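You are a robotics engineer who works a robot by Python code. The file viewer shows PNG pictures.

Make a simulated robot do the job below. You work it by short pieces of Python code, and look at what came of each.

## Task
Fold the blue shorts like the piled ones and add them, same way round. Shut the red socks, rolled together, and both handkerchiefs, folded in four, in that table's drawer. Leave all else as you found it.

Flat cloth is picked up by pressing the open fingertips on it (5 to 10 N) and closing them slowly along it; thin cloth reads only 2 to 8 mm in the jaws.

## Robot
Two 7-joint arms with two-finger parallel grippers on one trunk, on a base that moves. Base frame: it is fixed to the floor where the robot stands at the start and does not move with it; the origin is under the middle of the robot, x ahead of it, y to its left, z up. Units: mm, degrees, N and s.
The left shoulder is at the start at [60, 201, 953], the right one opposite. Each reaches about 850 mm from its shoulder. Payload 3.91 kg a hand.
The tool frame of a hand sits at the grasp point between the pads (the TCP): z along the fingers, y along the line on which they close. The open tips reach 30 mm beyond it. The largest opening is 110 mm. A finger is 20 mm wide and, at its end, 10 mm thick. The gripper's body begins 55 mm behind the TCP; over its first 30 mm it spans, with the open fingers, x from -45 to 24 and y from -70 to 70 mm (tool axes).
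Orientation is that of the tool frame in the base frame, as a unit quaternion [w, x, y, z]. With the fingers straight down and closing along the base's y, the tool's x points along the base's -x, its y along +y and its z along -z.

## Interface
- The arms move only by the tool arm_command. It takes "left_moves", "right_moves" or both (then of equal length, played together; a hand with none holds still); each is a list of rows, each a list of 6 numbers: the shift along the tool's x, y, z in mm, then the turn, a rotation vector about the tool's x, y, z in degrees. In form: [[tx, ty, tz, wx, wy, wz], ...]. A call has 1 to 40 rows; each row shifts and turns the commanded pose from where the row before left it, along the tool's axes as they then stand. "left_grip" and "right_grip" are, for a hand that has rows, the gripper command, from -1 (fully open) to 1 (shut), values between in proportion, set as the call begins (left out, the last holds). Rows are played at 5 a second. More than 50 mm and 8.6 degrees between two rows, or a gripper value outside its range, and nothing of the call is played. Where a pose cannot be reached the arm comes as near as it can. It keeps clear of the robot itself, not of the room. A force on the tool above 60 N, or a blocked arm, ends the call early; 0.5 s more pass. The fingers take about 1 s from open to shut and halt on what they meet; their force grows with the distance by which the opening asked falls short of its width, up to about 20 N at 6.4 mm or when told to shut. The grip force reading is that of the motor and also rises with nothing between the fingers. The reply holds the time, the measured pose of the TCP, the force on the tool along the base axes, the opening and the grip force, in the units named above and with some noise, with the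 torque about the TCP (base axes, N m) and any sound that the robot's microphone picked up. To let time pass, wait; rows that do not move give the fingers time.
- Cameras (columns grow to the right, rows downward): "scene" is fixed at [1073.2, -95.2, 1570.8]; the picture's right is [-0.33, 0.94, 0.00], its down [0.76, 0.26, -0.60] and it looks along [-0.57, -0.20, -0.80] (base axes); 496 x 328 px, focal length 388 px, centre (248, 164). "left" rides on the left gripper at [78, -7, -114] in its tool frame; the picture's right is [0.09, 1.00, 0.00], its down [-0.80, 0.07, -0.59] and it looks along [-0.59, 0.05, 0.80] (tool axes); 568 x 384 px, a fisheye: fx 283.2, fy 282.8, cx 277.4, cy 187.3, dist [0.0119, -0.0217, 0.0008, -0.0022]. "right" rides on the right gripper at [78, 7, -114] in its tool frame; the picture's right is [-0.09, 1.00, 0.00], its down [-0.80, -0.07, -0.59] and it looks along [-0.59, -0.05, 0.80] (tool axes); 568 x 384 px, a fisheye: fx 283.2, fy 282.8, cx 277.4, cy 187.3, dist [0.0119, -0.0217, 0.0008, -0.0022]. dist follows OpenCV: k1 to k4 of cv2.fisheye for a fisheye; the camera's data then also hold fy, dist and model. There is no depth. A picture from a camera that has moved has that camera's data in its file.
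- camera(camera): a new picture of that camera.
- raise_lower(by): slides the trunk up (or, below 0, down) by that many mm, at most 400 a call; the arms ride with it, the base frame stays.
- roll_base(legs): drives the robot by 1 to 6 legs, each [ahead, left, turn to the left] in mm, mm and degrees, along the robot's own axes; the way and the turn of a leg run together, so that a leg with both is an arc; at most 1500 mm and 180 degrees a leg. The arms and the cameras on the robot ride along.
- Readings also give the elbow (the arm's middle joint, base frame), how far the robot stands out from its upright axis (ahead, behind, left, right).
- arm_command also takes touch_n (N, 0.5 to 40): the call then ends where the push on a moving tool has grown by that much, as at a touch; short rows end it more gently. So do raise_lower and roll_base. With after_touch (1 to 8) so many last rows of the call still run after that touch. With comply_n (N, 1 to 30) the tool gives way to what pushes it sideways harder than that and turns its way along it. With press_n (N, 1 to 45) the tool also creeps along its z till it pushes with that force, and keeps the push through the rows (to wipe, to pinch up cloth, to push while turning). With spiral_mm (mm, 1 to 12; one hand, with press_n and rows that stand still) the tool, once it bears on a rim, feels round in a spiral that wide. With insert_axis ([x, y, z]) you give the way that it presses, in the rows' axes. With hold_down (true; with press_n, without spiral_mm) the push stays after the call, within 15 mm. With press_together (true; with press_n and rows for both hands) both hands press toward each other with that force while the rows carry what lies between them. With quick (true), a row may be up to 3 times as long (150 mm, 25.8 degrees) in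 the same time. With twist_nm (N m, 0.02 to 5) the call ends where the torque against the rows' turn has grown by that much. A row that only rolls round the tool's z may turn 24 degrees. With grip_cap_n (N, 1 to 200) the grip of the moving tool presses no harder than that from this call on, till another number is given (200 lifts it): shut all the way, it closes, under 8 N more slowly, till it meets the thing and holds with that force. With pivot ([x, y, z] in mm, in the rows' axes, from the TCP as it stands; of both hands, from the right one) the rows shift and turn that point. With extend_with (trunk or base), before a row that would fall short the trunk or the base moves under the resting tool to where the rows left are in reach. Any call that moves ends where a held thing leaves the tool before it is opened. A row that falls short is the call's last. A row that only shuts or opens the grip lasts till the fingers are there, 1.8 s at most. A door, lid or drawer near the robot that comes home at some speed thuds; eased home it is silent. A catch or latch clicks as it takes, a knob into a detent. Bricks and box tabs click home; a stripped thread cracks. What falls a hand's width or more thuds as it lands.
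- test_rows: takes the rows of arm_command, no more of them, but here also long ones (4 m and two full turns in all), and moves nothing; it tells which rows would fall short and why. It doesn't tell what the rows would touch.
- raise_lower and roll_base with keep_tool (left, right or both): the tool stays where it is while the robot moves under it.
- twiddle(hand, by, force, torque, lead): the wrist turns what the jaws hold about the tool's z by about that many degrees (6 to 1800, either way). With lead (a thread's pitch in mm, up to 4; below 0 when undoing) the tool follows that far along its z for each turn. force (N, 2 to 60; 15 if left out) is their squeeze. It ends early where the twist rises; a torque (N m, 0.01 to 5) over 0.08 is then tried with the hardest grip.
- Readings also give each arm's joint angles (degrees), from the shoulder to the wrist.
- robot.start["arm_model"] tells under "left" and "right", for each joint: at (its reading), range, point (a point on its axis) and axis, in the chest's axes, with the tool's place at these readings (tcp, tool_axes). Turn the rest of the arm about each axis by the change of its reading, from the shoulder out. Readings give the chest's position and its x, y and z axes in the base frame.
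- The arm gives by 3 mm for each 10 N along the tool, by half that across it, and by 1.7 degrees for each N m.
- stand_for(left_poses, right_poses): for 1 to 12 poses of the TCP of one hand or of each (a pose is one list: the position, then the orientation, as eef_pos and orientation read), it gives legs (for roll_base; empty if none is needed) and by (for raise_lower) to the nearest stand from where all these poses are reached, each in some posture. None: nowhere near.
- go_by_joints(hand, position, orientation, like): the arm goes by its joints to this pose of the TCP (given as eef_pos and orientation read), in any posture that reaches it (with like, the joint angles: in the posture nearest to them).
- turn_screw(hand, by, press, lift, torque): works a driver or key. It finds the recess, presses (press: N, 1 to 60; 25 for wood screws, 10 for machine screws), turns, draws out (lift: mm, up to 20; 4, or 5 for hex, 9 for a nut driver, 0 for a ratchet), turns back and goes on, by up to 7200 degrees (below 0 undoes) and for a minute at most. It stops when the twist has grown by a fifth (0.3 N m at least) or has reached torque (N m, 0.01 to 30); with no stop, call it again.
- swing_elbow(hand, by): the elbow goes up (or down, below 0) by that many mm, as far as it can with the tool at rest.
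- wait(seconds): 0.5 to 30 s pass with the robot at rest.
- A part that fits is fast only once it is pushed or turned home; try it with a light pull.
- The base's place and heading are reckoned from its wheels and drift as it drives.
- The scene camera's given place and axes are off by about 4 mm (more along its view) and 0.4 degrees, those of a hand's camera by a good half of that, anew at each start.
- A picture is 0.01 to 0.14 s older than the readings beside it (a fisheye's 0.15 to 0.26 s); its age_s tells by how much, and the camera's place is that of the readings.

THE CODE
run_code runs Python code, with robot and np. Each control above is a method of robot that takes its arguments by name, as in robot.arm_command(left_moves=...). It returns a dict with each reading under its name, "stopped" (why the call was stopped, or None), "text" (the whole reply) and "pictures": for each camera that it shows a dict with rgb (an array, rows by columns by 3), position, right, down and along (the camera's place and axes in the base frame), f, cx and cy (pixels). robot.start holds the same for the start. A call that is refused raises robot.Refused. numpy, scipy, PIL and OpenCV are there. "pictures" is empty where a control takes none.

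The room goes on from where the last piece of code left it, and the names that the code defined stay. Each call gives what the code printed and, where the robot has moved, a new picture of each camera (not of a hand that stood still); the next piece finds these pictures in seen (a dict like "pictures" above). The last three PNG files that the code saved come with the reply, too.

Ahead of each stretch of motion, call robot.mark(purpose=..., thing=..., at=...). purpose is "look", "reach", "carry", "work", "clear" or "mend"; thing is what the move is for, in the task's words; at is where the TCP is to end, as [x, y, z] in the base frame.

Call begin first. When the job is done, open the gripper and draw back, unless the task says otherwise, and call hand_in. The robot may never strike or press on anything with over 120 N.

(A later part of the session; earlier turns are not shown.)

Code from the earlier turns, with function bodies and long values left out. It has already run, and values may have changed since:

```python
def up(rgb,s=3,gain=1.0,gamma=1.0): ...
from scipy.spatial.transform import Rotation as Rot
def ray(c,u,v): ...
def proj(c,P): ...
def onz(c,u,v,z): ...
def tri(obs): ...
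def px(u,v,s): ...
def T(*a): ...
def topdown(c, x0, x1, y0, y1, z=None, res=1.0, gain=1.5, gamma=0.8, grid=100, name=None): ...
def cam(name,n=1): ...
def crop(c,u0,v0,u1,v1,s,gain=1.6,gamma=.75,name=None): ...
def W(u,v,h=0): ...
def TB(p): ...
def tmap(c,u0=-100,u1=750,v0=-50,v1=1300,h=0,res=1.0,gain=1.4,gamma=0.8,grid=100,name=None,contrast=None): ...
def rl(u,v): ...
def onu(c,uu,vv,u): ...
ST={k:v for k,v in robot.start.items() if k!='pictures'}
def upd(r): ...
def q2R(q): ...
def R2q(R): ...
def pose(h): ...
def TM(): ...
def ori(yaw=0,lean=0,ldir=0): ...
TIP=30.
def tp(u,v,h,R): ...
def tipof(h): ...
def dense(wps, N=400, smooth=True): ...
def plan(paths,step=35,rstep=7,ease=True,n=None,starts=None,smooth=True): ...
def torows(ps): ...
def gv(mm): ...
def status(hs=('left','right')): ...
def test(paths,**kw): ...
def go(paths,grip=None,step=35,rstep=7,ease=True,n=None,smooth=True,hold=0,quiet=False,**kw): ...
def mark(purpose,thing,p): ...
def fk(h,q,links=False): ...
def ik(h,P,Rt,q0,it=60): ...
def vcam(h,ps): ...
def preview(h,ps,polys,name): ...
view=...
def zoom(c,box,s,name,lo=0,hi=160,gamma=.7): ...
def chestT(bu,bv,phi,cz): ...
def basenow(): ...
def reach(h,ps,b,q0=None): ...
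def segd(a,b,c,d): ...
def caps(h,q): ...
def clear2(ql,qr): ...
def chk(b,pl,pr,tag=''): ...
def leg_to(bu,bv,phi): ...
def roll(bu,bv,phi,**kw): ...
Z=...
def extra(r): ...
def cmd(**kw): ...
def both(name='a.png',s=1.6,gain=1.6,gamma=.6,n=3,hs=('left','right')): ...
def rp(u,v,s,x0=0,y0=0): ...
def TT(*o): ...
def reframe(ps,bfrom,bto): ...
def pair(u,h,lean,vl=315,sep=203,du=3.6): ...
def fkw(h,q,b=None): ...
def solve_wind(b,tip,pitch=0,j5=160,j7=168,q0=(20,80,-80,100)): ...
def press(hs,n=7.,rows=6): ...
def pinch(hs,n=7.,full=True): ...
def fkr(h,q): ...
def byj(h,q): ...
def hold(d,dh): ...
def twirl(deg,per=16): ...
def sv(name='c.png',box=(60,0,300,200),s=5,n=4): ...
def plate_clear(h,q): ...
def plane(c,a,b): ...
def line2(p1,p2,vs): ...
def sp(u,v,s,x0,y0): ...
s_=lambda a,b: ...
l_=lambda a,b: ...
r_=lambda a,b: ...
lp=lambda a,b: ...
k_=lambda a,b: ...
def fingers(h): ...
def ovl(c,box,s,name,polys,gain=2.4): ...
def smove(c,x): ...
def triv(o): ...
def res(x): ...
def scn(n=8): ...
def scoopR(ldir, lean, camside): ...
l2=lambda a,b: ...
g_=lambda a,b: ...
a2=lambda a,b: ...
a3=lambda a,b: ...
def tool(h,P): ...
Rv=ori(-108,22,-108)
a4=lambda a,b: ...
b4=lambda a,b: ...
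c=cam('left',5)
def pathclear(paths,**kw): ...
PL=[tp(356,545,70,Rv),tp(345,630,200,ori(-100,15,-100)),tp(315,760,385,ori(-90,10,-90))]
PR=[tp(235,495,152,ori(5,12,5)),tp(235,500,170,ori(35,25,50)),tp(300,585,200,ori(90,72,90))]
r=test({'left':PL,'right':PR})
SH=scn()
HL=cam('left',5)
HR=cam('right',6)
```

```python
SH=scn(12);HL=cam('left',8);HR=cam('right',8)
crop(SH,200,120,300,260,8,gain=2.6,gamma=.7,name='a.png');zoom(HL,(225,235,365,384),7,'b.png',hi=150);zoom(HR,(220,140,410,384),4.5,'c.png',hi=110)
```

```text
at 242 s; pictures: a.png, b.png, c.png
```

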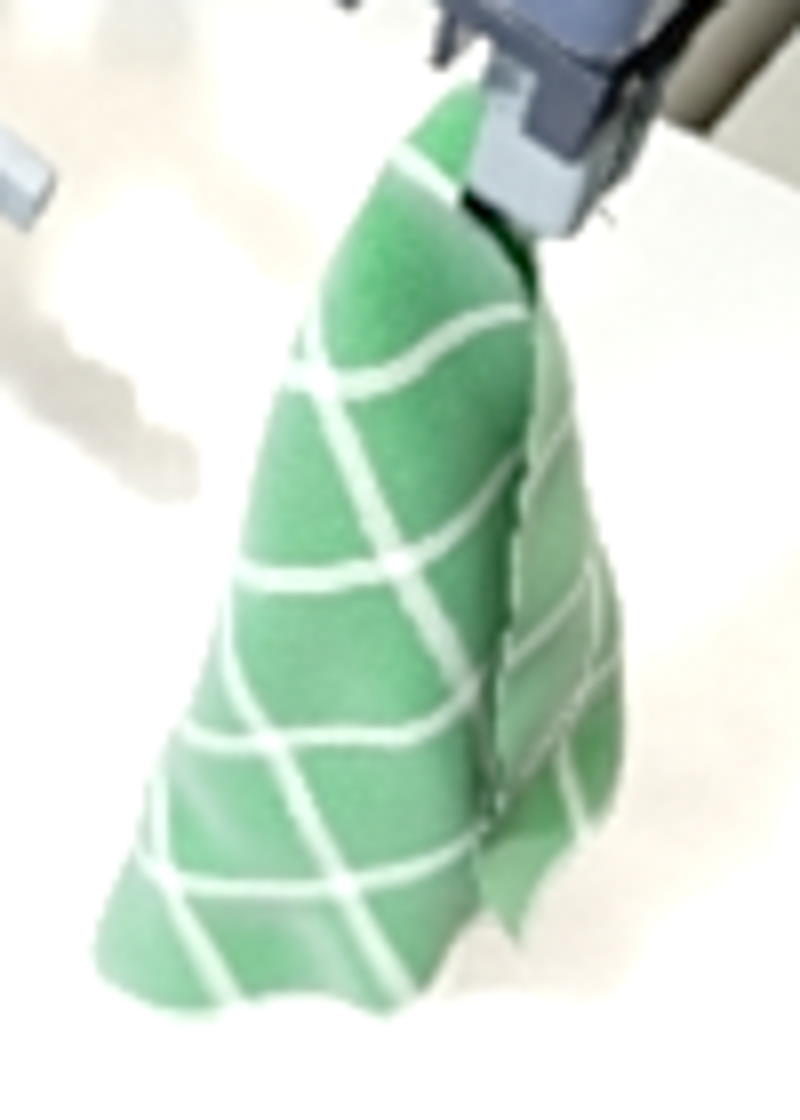

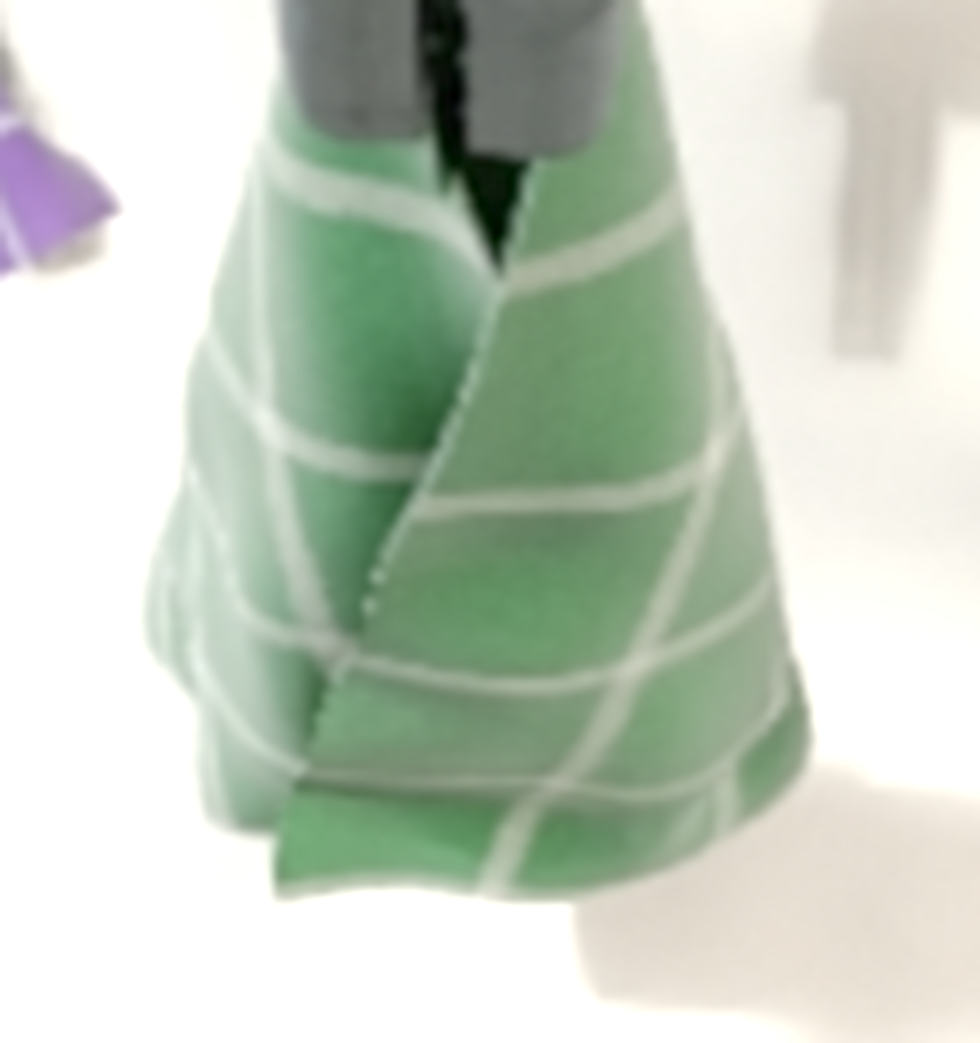

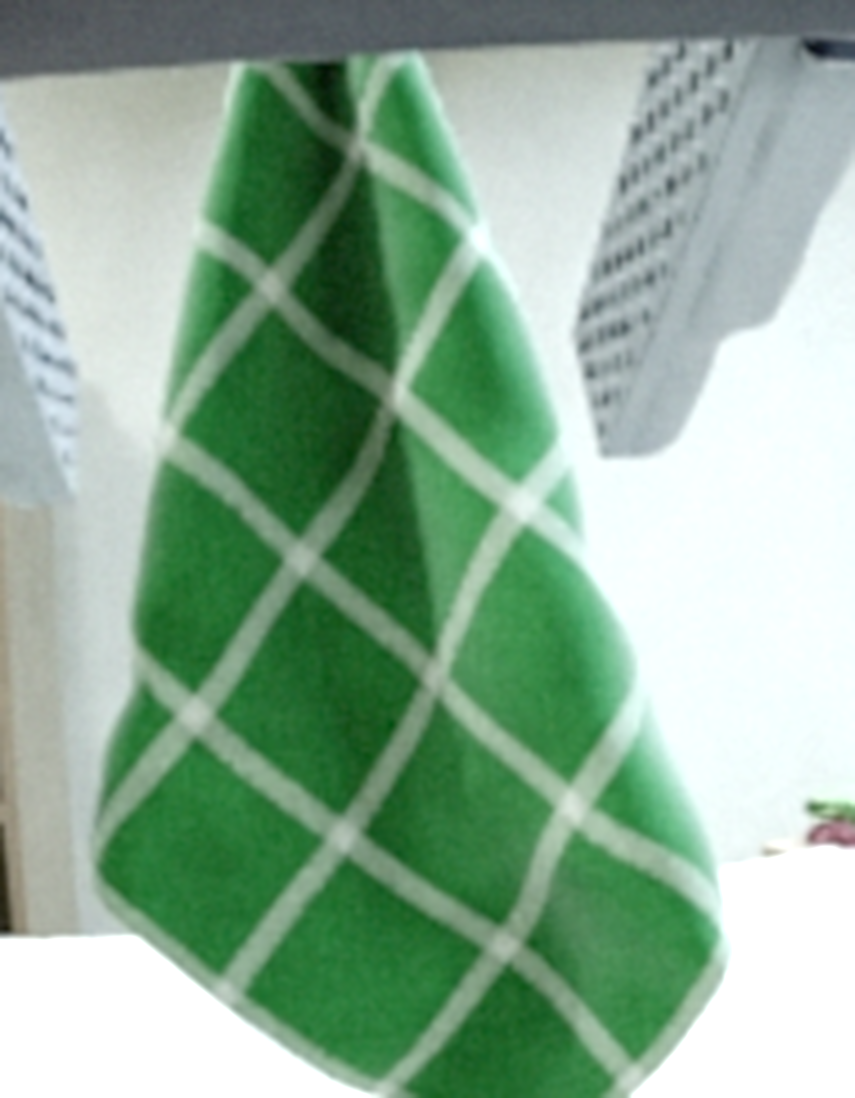

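```python
h_=lambda a,b:(SH,*sp(a,b,8,200,120));i_=lambda a,b:(HL,*rp(a,b,7,225,235));j_=lambda a,b:(HR,*rp(a,b,4.5,220,140))
for nm,o in [('corner',[h_(518,944),i_(277,896)]),('l5',[h_(488,825),i_(300,775)]),('l4',[h_(503,672),i_(352,660)]),('l3',[h_(525,492),i_(412,512)]),('bottom line',[h_(588,842),i_(492,893)]),('cross5',[h_(562,728),i_(565,785)]),('cross4',[h_(592,590),i_(635,668)]),
  ('inner cross4',[h_(468,692),i_(335,648)]),('inner cross3',[h_(400,566),i_(270,432)]),('inner 5',[h_(345,885),i_(195,665)])]:
    print(nm,end=' ');TT(*o)
print(TB(HR['position']))
```

```text
corner [340.7 784.6 166.9] [2.0, 2.0]
l5 [336.3 771.7 200.2] [1.4, 1.4]
l4 [327.  766.8 245.3] [1.1, 1.1]
l3 [318.4 764.3 295.7] [1.8, 1.8]
bottom line [304.3 777.7 151.9] [1.1, 1.1]
cross5 [293.4 761.7 171.6] [0.9, 0.9]
cross4 [286.3 759.3 221.3] [1.8, 1.8]
inner cross4 [330.4 761.3 235.7] [1.6, 1.6]
inner cross3 [338.3 749.3 281.6] [1.2, 1.2]
inner 5 [358.3 749.5 182.4] [0.5, 0.5]
[292.18948973 424.73477853 171.3       ]
at 242 s; pictures: none, as the robot has not moved
```

```python
PL=[tp(322,762,385,ori(-30,18,-85)),tp(330,765,385,ori(35,35,-80)),tp(335,768,385,ori(100,52,-80))]
r=test({'left':PL},rstep=8.3);pathclear({'left':PL})
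if 'every row' in r['text']:
    mark('work','green handkerchief',PL[-1][0])
    go({'left':PL},rstep=8.3,hold=3)
    SH=scn(10);HL=cam('left',6);HR=cam('right',8)
    view(HR,2,name='a.png');view(SH,2.5,name='b.png');view(HL,2,name='c.png')
```

```text
every row is in reach
clear [231, 231, 231, 231, 231, 231, 232, 232, 232, 232, 233, 233, 233, 233, 234, 234, 235, 235, 236, 236, 236, 236, 237, 237, 237, 238, 238, 238, 239, 239]
Traceback (most recent call last):
  File "code112", line 2, in <module>
    r=test({'left':PL},rstep=8.3);pathclear({'left':PL})
                                  ~~~~~~~~~^^^^^^^^^^^^^
  File "code108", line 6, in pathclear
    print('clear',out);print({h:v.round() for h,v in q.items()})
                                ^^^^^^^
AttributeError: 'list' object has no attribute 'round'. Did you mean: 'count'?
at 242 s; pictures: scene
```

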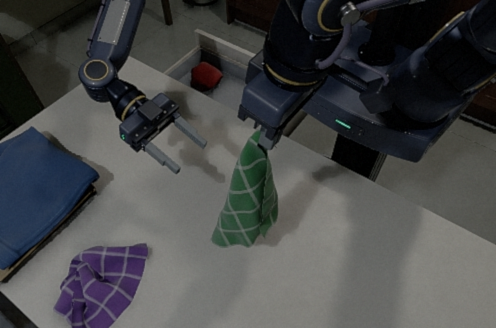

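```python
def pathclear(paths,**kw):
    pl=plan(paths,**kw);b=basenow();q={h:np.array(ST[h+'_joint angles']) for h in ('left','right')};out=[]
    for i in range(len(next(iter(pl.values())))):
        for h in pl: q[h]=reach(h,pl[h][i],b,q[h])[0]
        out.append(round(clear2(q['left'],q['right'])))
    print('clear min',min(out),'end',out[-1],{h:v.round() for h,v in q.items()});return min(out)
mark('work','green handkerchief',PL[-1][0])
go({'left':PL},rstep=8.3,hold=3)
SH=scn(10);HL=cam('left',6);HR=cam('right',8)
view(HR,2,name='a.png');view(SH,2.5,name='b.png');view(HL,2,name='c.png')
```

```text
left tip [334.8 767.5 384.4] F [0.4, 0.4, -0.8] gap 2.1 grip 17.4 q [ 1. 18. -4. 93. 37. 61. 85.]
  t 247.6 base [254.5, -64.0, -24.0] chest z 1134.3
at 248 s; pictures: scene, left, a.png, b.png, c.png
```

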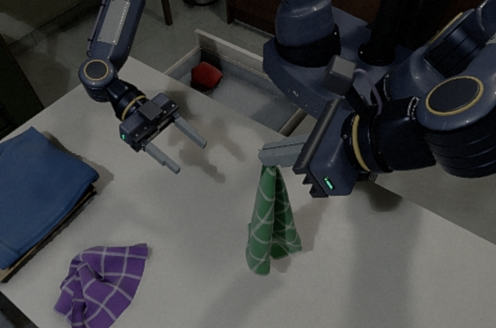

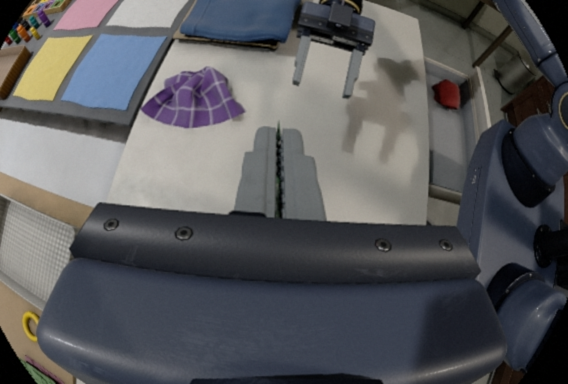

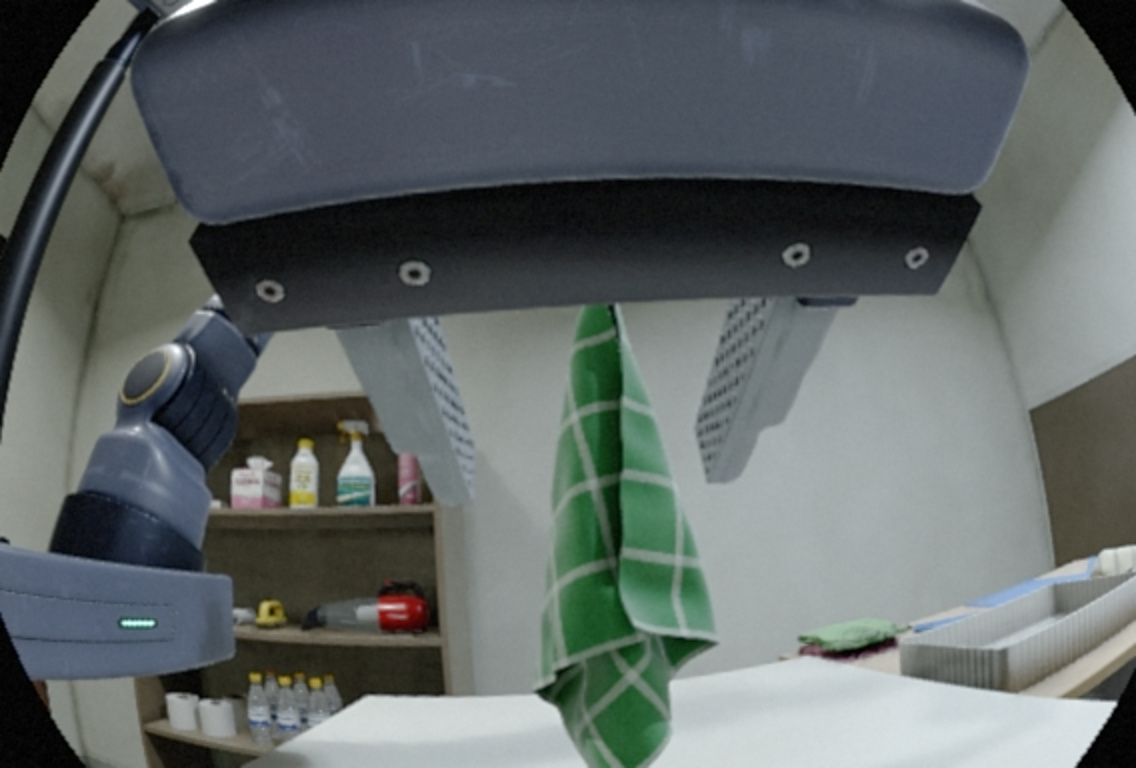

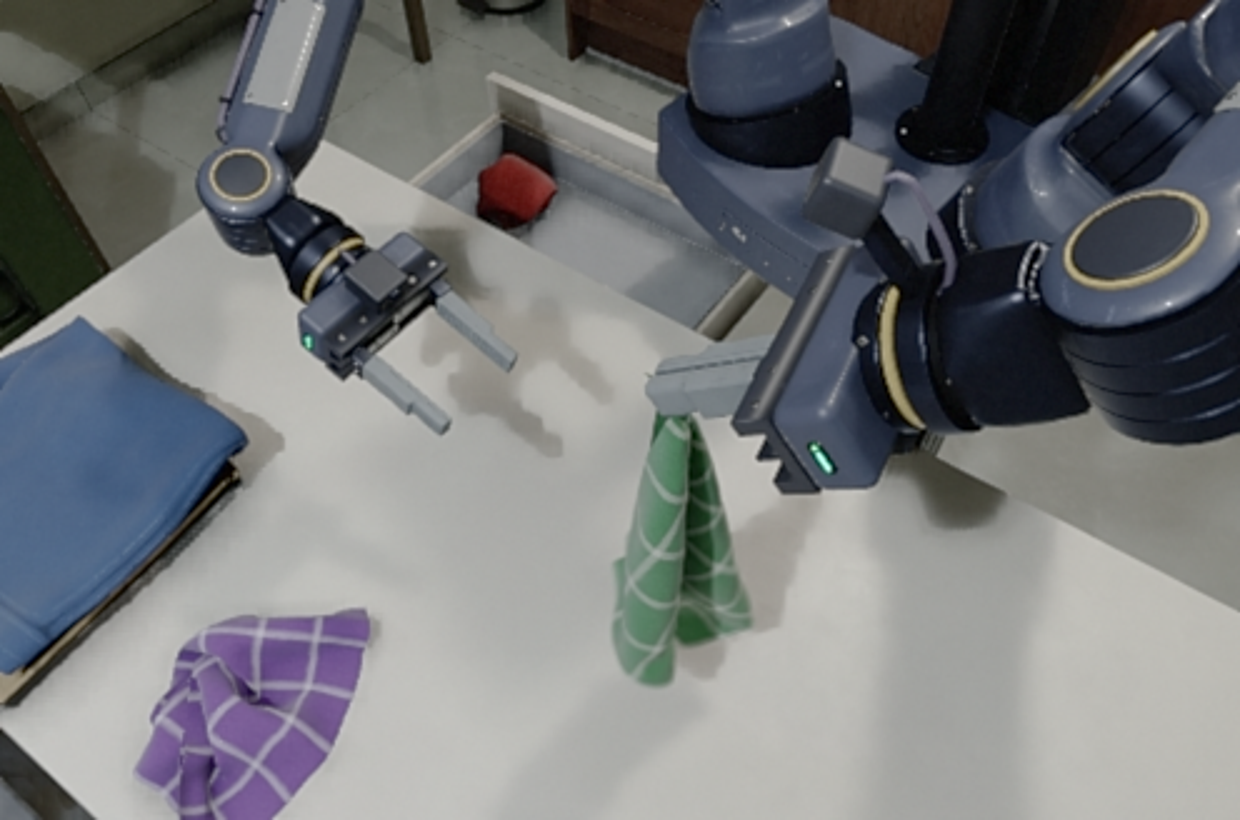

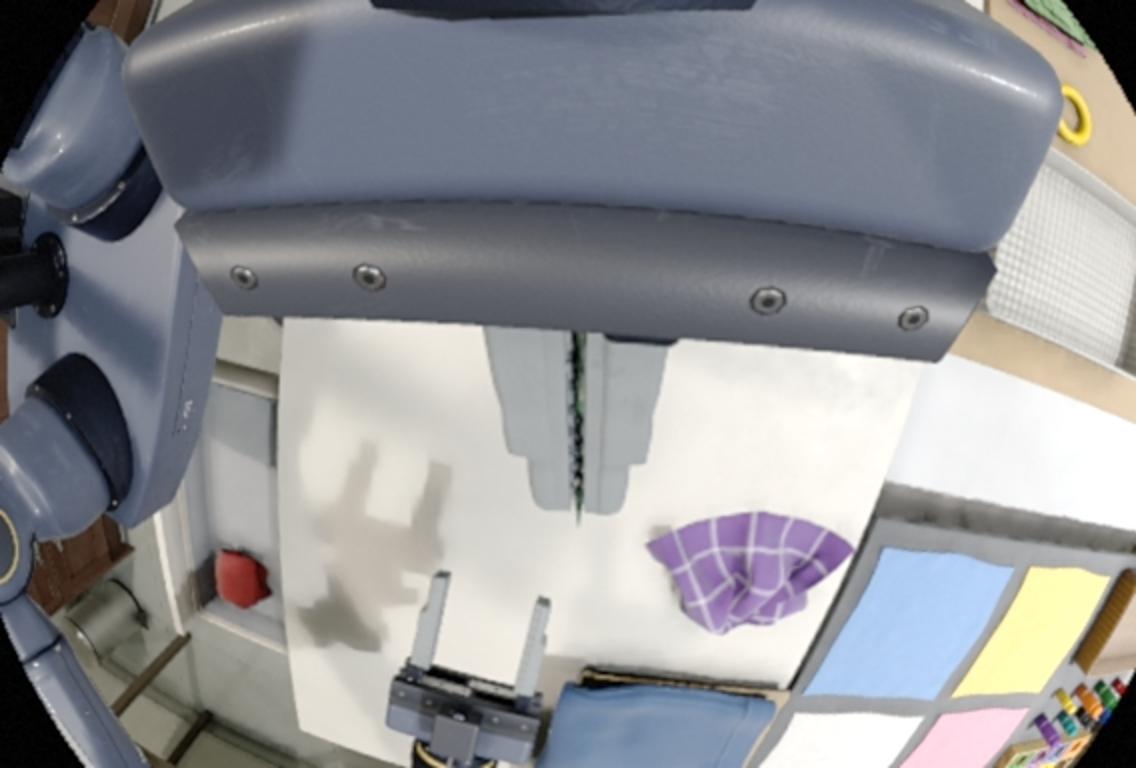

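```python
SH=scn(14);HR=cam('right',12)
crop(SH,225,155,315,285,8,gain=2.6,gamma=.7,name='a.png');zoom(HR,(250,220,380,384),7,'b.png',hi=120)
```

```text
at 248 s; pictures: a.png, b.png
```

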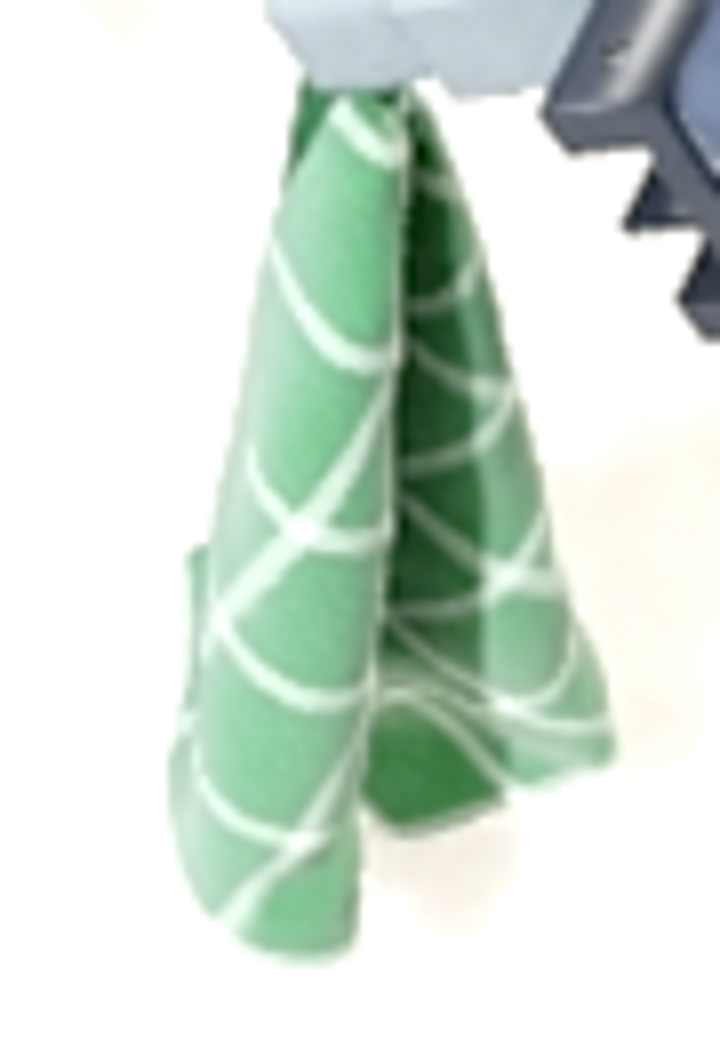

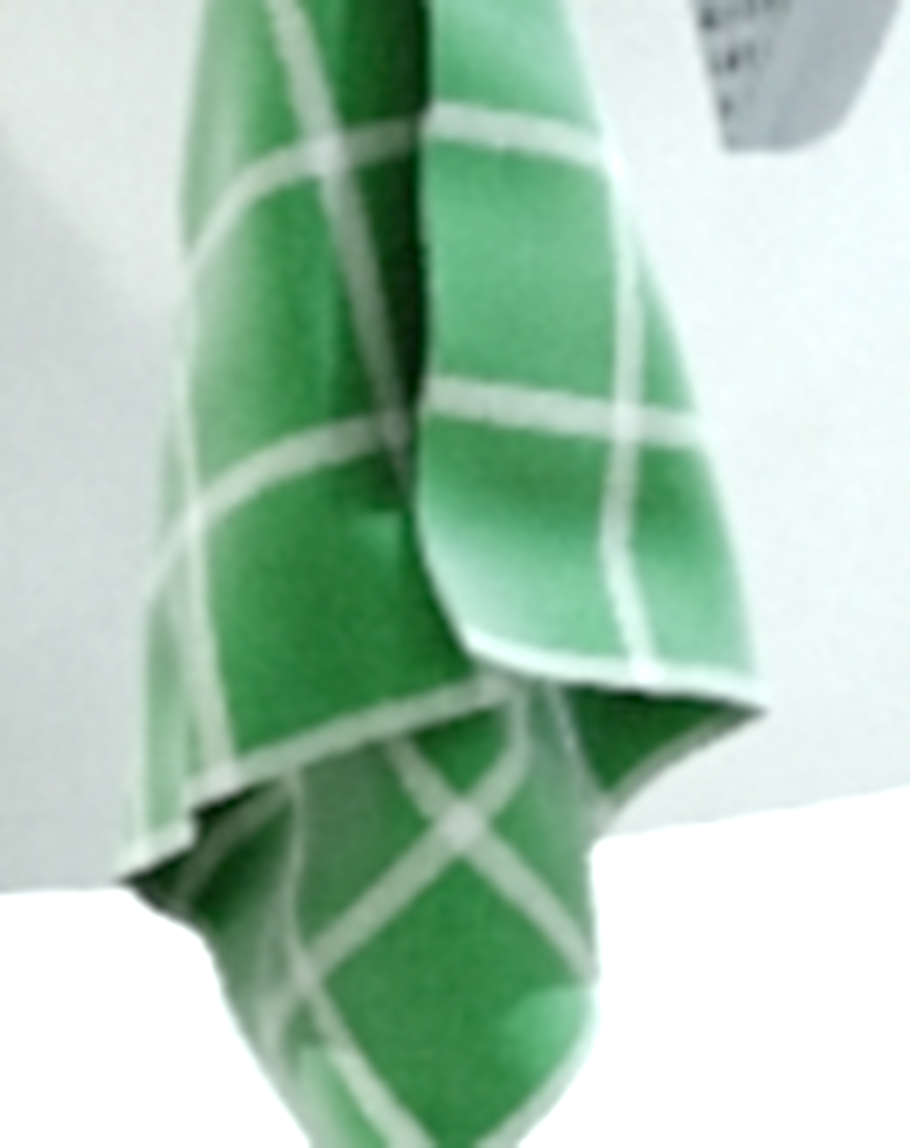

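```python
h_=lambda a,b:(SH,*sp(a,b,8,225,155));j_=lambda a,b:(HR,*rp(a,b,7,250,220))
for nm,o in [('corner',[h_(188,548),j_(465,645)]),('bottom line',[h_(182,722),j_(640,670)]),('bottom line2',[h_(225,918),j_(762,712)]),('cross5?',[h_(218,622),j_(625,420)]),('cross4?',[h_(218,622),j_(615,162)]),('cross3?',[h_(302,530),j_(615,162)])]:
    print(nm,end=' ');TT(*o)
for nm,px_ in [('corner',(465,645)),('l5',(425,390)),('l4',(425,120)),('cross5',(625,420)),('inner edge',(480,690)),('inner edge2',(225,785))]:
    d=ray(HR,*j_(*px_)[1:]);o=HR['position']
    print(nm,[TB(o+d*((v_-TB(o)[1])/(TM().T@d)[1])).round() for v_ in (740,760,780)])
```

```text
corner [326.  735.  141.9] [1.5, 1.5]
bottom line [357.4 757.1 131.7] [1.3, 1.3]
bottom line2 [384.7 788.5 116.9] [2.3, 2.3]
cross5? [355.5 761.4 176. ] [5.9, 5.9]
cross4? [367.7 775.3 220.8] [0.2, 0.2]
cross3? [356.4 777.5 225.6] [12.2, 12.2]
corner [array([328., 740., 141.]), array([330., 760., 139.]), array([333., 780., 137.])]
l5 [array([325., 740., 182.]), array([328., 760., 183.]), array([330., 780., 183.])]
l4 [array([330., 740., 226.]), array([332., 760., 229.]), array([334., 780., 232.])]
cross5 [array([357., 740., 174.]), array([361., 760., 174.]), array([365., 780., 174.])]
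inner edge [array([330., 740., 133.]), array([332., 760., 131.]), array([334., 780., 129.])]
inner edge2 [array([289., 740., 122.]), array([289., 760., 119.]), array([289., 780., 116.])]
at 248 s; pictures: none, as the robot has not moved
```

```python
def nrm(a): a=np.array(a,float);return a/np.linalg.norm(a)
def Ryz(y,z):
    z=nrm(z);y=nrm(np.array(y)-z*np.dot(y,z));return TM()@np.stack([np.cross(y,z),y,z],1)
Cn=np.array([326,735,142.]);eb=nrm([31,22,-10]);eup=nrm([1,20,41]);nn=nrm(np.cross(eb,eup));eup=np.cross(nn,eb)
zt=nrm(eb*np.cos(np.radians(8))+eup*np.sin(np.radians(8)))
Rg=Ryz(-nn,zt);print((TM().T@Rg).round(2),nn.round(2))
G=Cn+eb*24+eup*14+nn*3
pre=G-zt*55
P=[tp(275,660,175,Ryz([-.85,.52,-.1],[.52,.85,-.22])),tp(*pre,Rg)]
r=test({'right':P+[tp(*G,Rg)]});pathclear({'right':P+[tp(*G,Rg)]})
if 'every row' in r['text']:
    mark('reach','green handkerchief',tp(*G,Rg)[0])
    go({'right':P},grip={'right':36})
    HR2=cam('right',10);zoom(HR2,(190,150,410,384),4.5,'a.png',hi=120);SH2=scn(8);crop(SH2,190,130,320,285,7,gain=2.6,gamma=.7,name='b.png')
```

```text
[[ 0.11 -0.61  0.78]
 [-0.34  0.71  0.61]
 [-0.93 -0.33 -0.13]] [ 0.61 -0.71  0.33]
every row is in reach
clear min 195 end 195 {'left': array([ 1., 18., -4., 93., 37., 61., 85.]), 'right': array([ 27.,  88.,  45., 110., -30., -44., -85.])}
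  right tip [303.5 717.5 155.8] F [0.7, -0.7, 0.1] gap 35.6 grip 0.1 q [  48.  101.   57.  120.  -21.  -36. -117.]
  t 251.1 base [254.5, -64.0, -24.0] chest z 1134.7
at 251 s; pictures: scene, right, a.png, b.png
```

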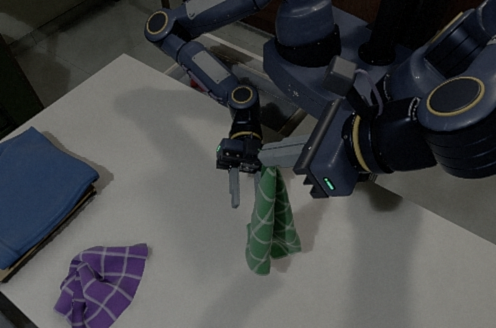

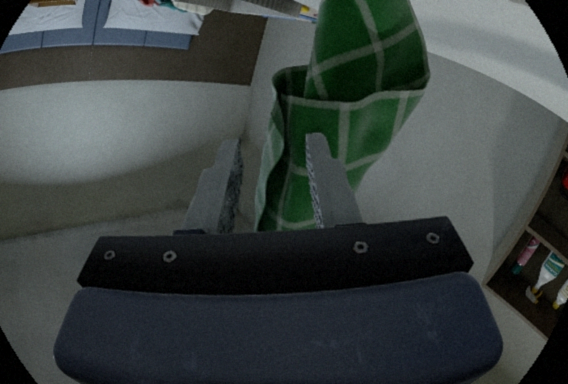

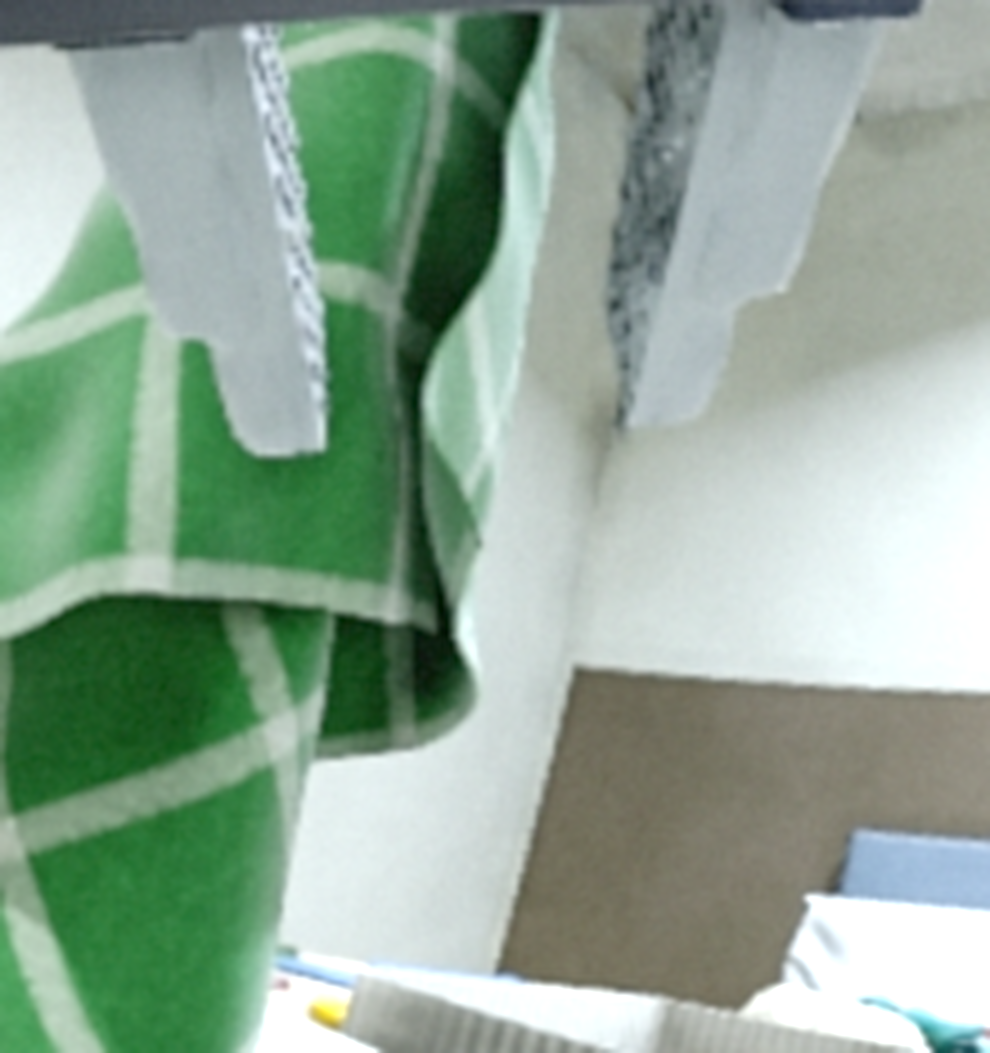

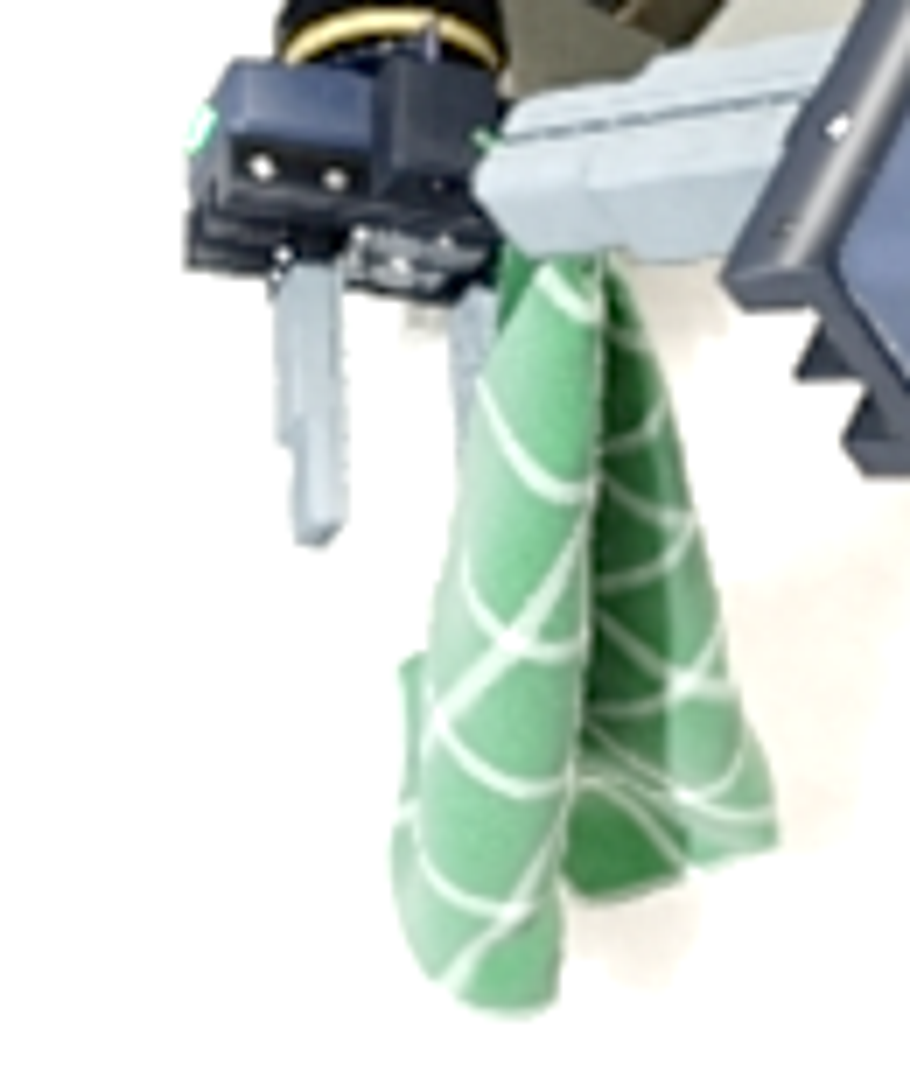

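```python
k2=lambda a,b:(HR2,*rp(a,b,4.5,190,150))
for nm,o in [('corner',[h_(188,548),j_(465,645),k2(481,543)]),('corner hand',[j_(465,645),k2(481,543)]),('l5 edge',[j_(425,390),k2(470,312)]),('inner line a',[j_(225,785),k2(150,585)]),('inner line b',[j_(490,685),k2(395,610)]),('inner cross',[j_(392,425),k2(395,305)]),('inner cross a',[j_(198,515),k2(160,290)])]:
    P_,e=tri(o);print(nm,TB(P_).round(1),e,'tool',tool('right',P_))
print(tool('right',W(*G)))
```

```text
corner [327.1 732.2 142.5] [3.9, 0.9, 4.0] tool [10.2  0.3 29.1]
corner hand [326.4 726.2 142.2] [0.1, 0.1] tool [12.4 -3.4 24.9]
l5 edge [325.9 741.  181.5] [0.7, 0.7] tool [-29.3  -5.7  28.7]
inner line a [288.8 745.2 121.2] [0.2, 0.2] tool [21.3 40.4 10. ]
inner line b [332.1 745.2 133.1] [0.3, 0.3] tool [15.2  9.6 42.2]
inner cross [319.8 750.6 178.3] [1.3, 1.3] tool [-30.3   5.9  30.2]
inner cross a [287.3 766.5 165.5] [0.9, 0.9] tool [-27.5  41.6  16.3]
[-0.9  0.1 55.7]
at 251 s; pictures: none, as the robot has not moved
```

```python
p,R=pose('right')
go({'right':[(p+R@[1,-7,18],R),(p+R@[2,-7,49],R)]},step=16)
c=cam('right',8);zoom(c,(190,150,410,384),4.5,'a.png',hi=120)
```

```text
right tip [346.1 742.5 150.2] F [0.8, -0.5, 0.0] gap 35.6 grip 0.1 q [  41.  103.   60.  111.  -20.  -34. -116.]
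  t 252.6 base [254.4, -64.0, -24.0] chest z 1134.7
at 253 s; pictures: scene, right, a.png
```

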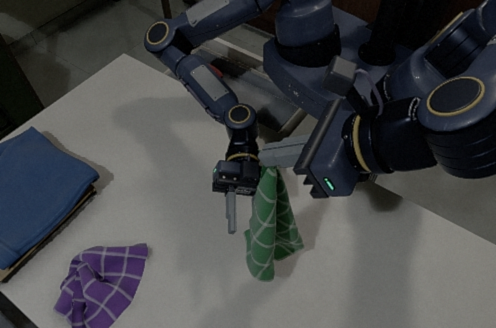

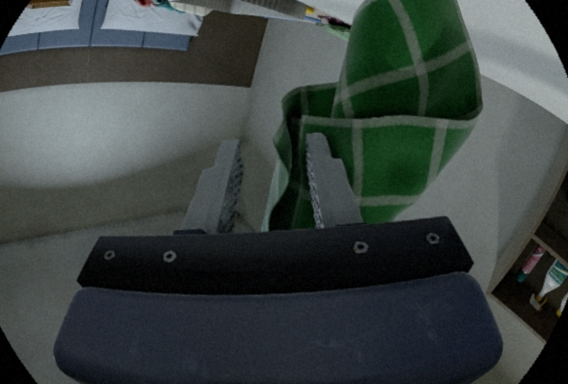

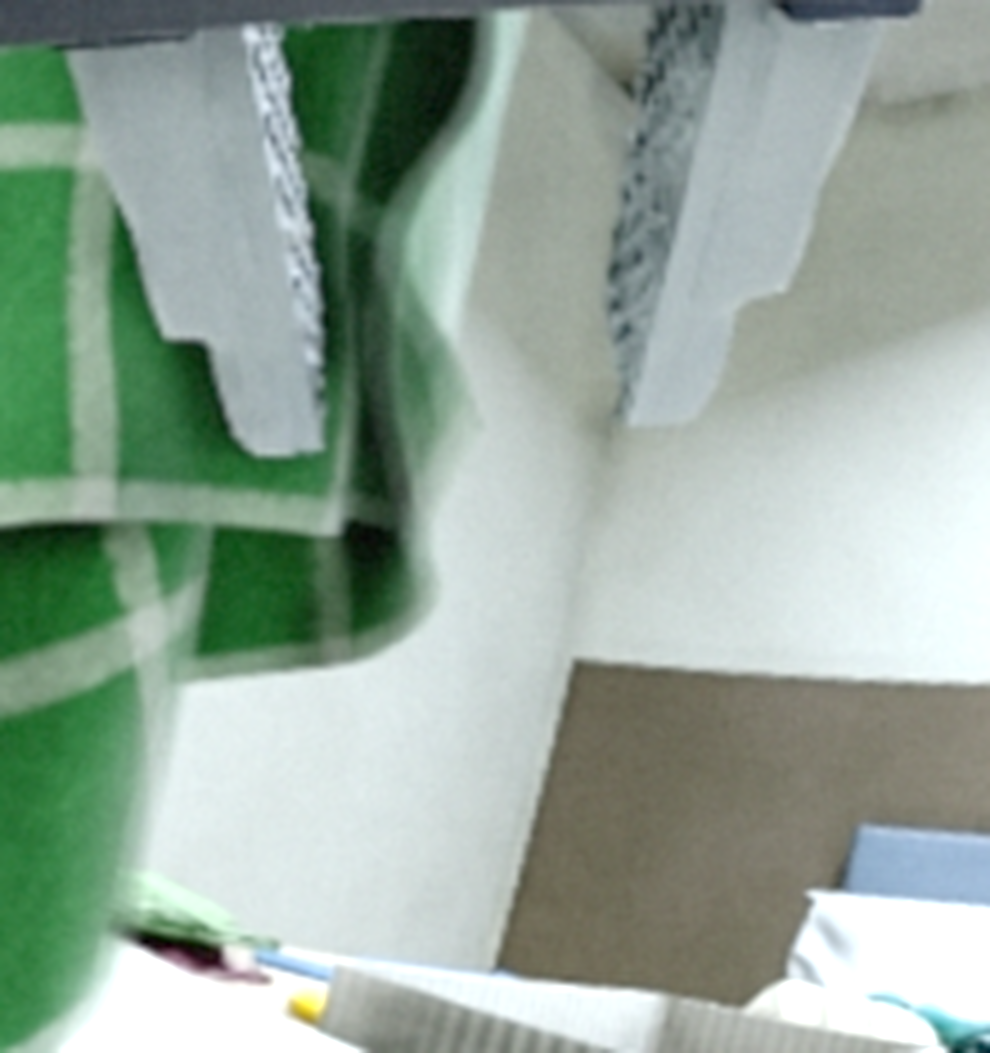

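```python
import time;time.sleep(1.0)
HR3=cam('right',8);zoom(HR3,(190,150,410,384),4.5,'a.png',hi=120);SH3=scn(12);crop(SH3,200,160,310,290,8,gain=2.6,gamma=.7,name='b.png')
```

```text
at 254 s; pictures: a.png, b.png
```

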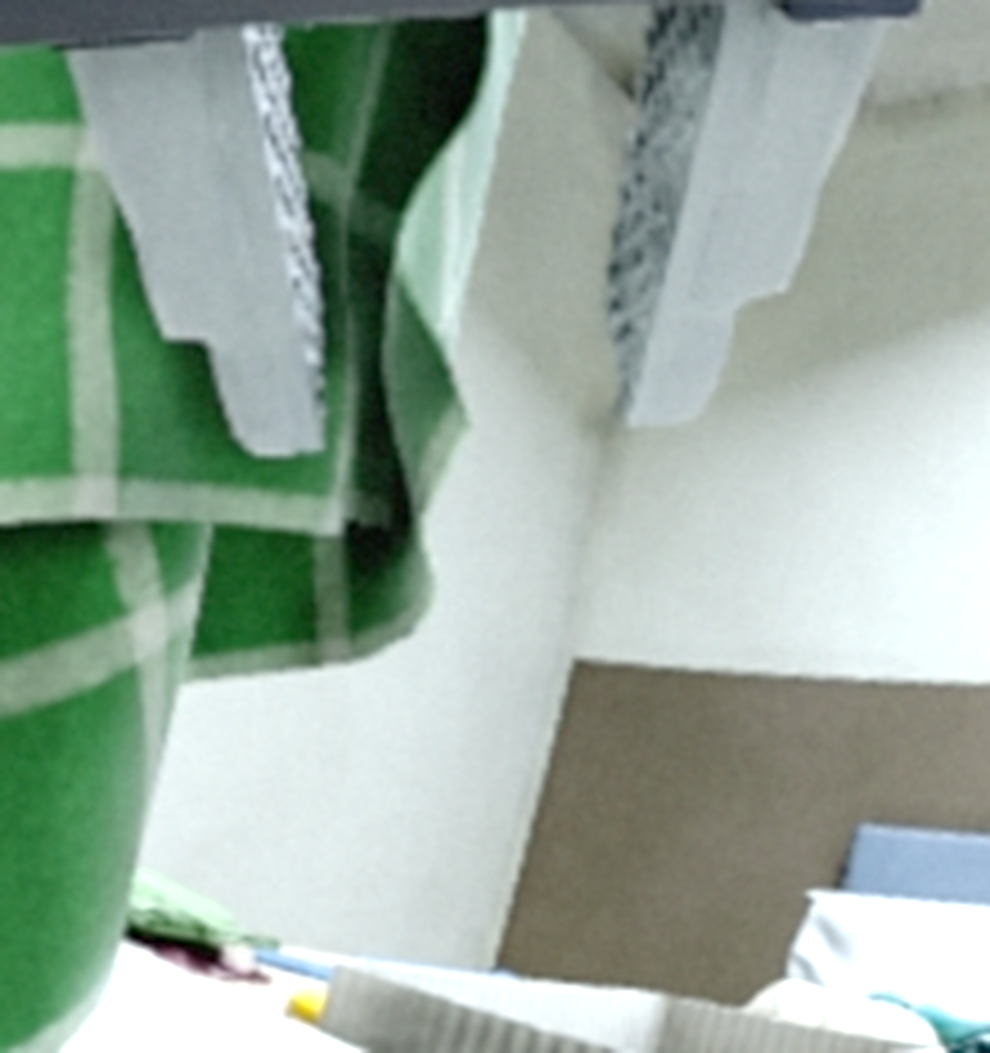

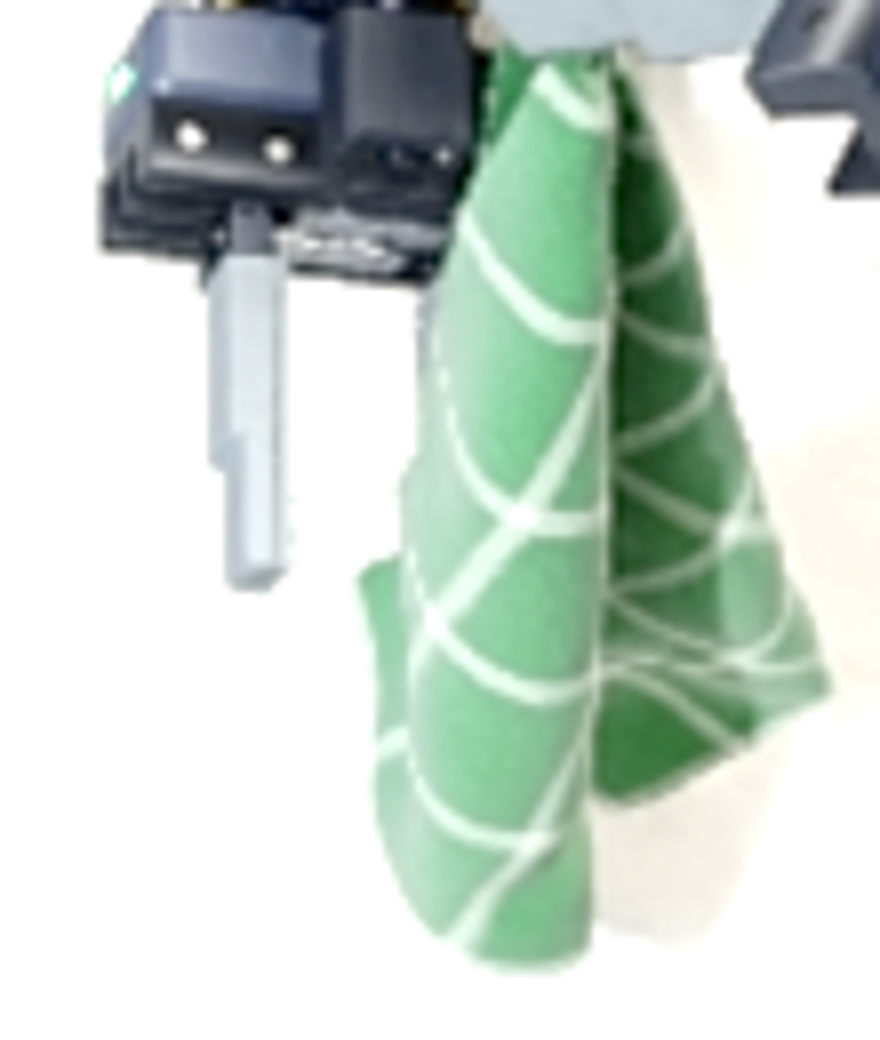

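```python
k3=lambda a,b:(HR3,*rp(a,b,4.5,190,150));h3=lambda a,b:(SH3,*sp(a,b,8,200,160))
for nm,o in [('corner',[h3(358,575),k3(468,420)]),('bottom line',[h3(378,752),k3(418,520)])]:
    P_,e=tri(o);print(nm,TB(P_).round(1),e,'tool',tool('right',P_))
ovl(SH3,(200,160,310,290),8,'a.png',list(fingers('right')))
p,R=pose('right');g=ST['right_finger_gap']/2
for x in (-10,10):
  for y in (g,-g):
    q=p+R@np.array([x,y,TIP]);print(x,y,((np.array([567,383])-proj(HR3,q)-[190,150]+.5)*4.5).round())
```

```text
corner [345.2 739.6 145.5] [2.1, 2.1] tool [ 5.3  0.1 -1.9]
bottom line [373.6 769.3 141.4] [0.0, 0.0] tool [ 2.4  5.1 39. ]
-10 17.8 [310. 329.]
-10 -17.8 [576. 309.]
10 17.8 [314. 465.]
10 -17.8 [598. 443.]
at 254 s; pictures: a.png
```

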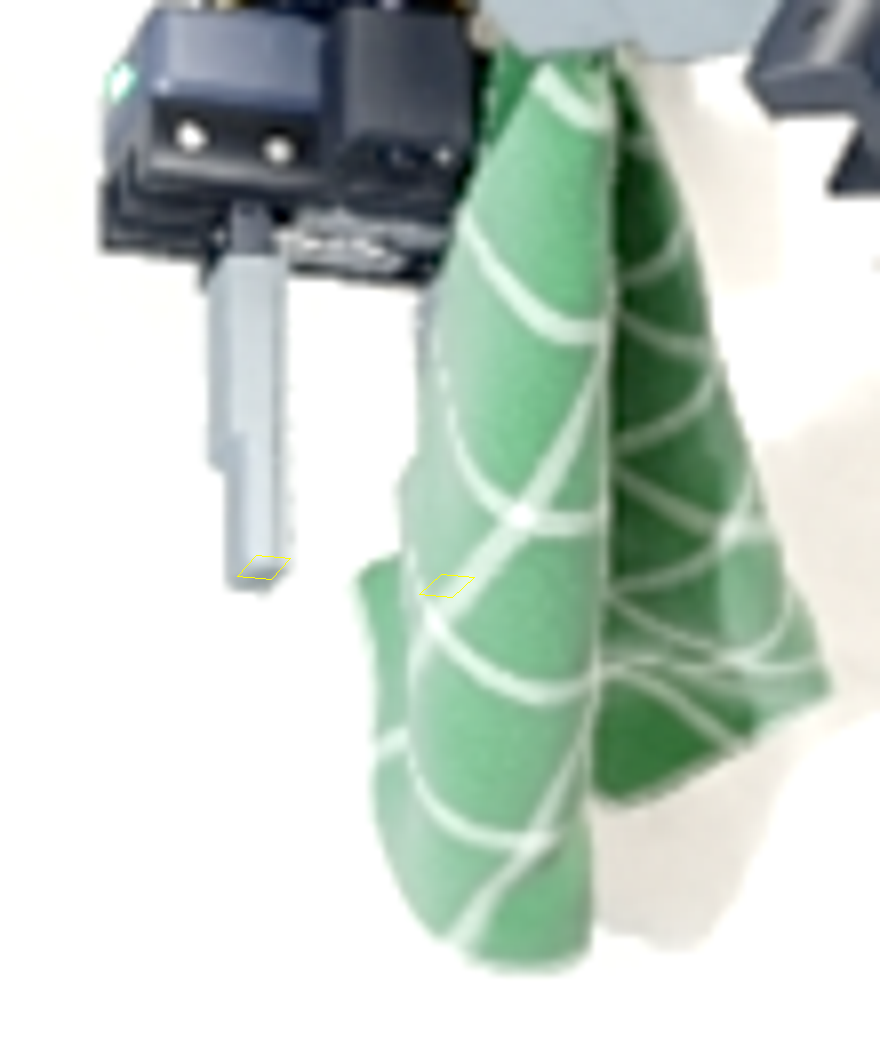

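```python
p,R=pose('right');piv=p+R@[0,25,TIP]
P=[]
for a,dx in ((15,1),(30,2),(45,3)):
    R2=R@Rot.from_euler('x',-a,degrees=True).as_matrix()
    P.append((piv-R2@[dx,25,TIP],R2))
r=test({'right':P});pathclear({'right':P})
if 'every row' in r['text']:
    go({'right':P},hold=2)
    time.sleep(.6)
    HR4=cam('right',8);zoom(HR4,(190,150,410,384),4.5,'a.png',hi=120);SH4=scn(12);ovl(SH4,(200,160,310,290),8,'b.png',list(fingers('right')))
```

```text
every row is in reach
clear min 177 end 177 {'left': array([ 1., 18., -4., 93., 37., 61., 85.]), 'right': array([ 28.,  89.,  61.,  78., -22.,  37., -94.])}
  right tip [355.5 759.3 148.9] F [1.0, -1.0, -0.9] gap 35.6 grip 0.1 q [  25.   84.   54.   80.   -6.   34. -104.]
  t 255.7 base [254.4, -64.0, -24.0] chest z 1134.7
at 256 s; pictures: scene, right, a.png, b.png
```

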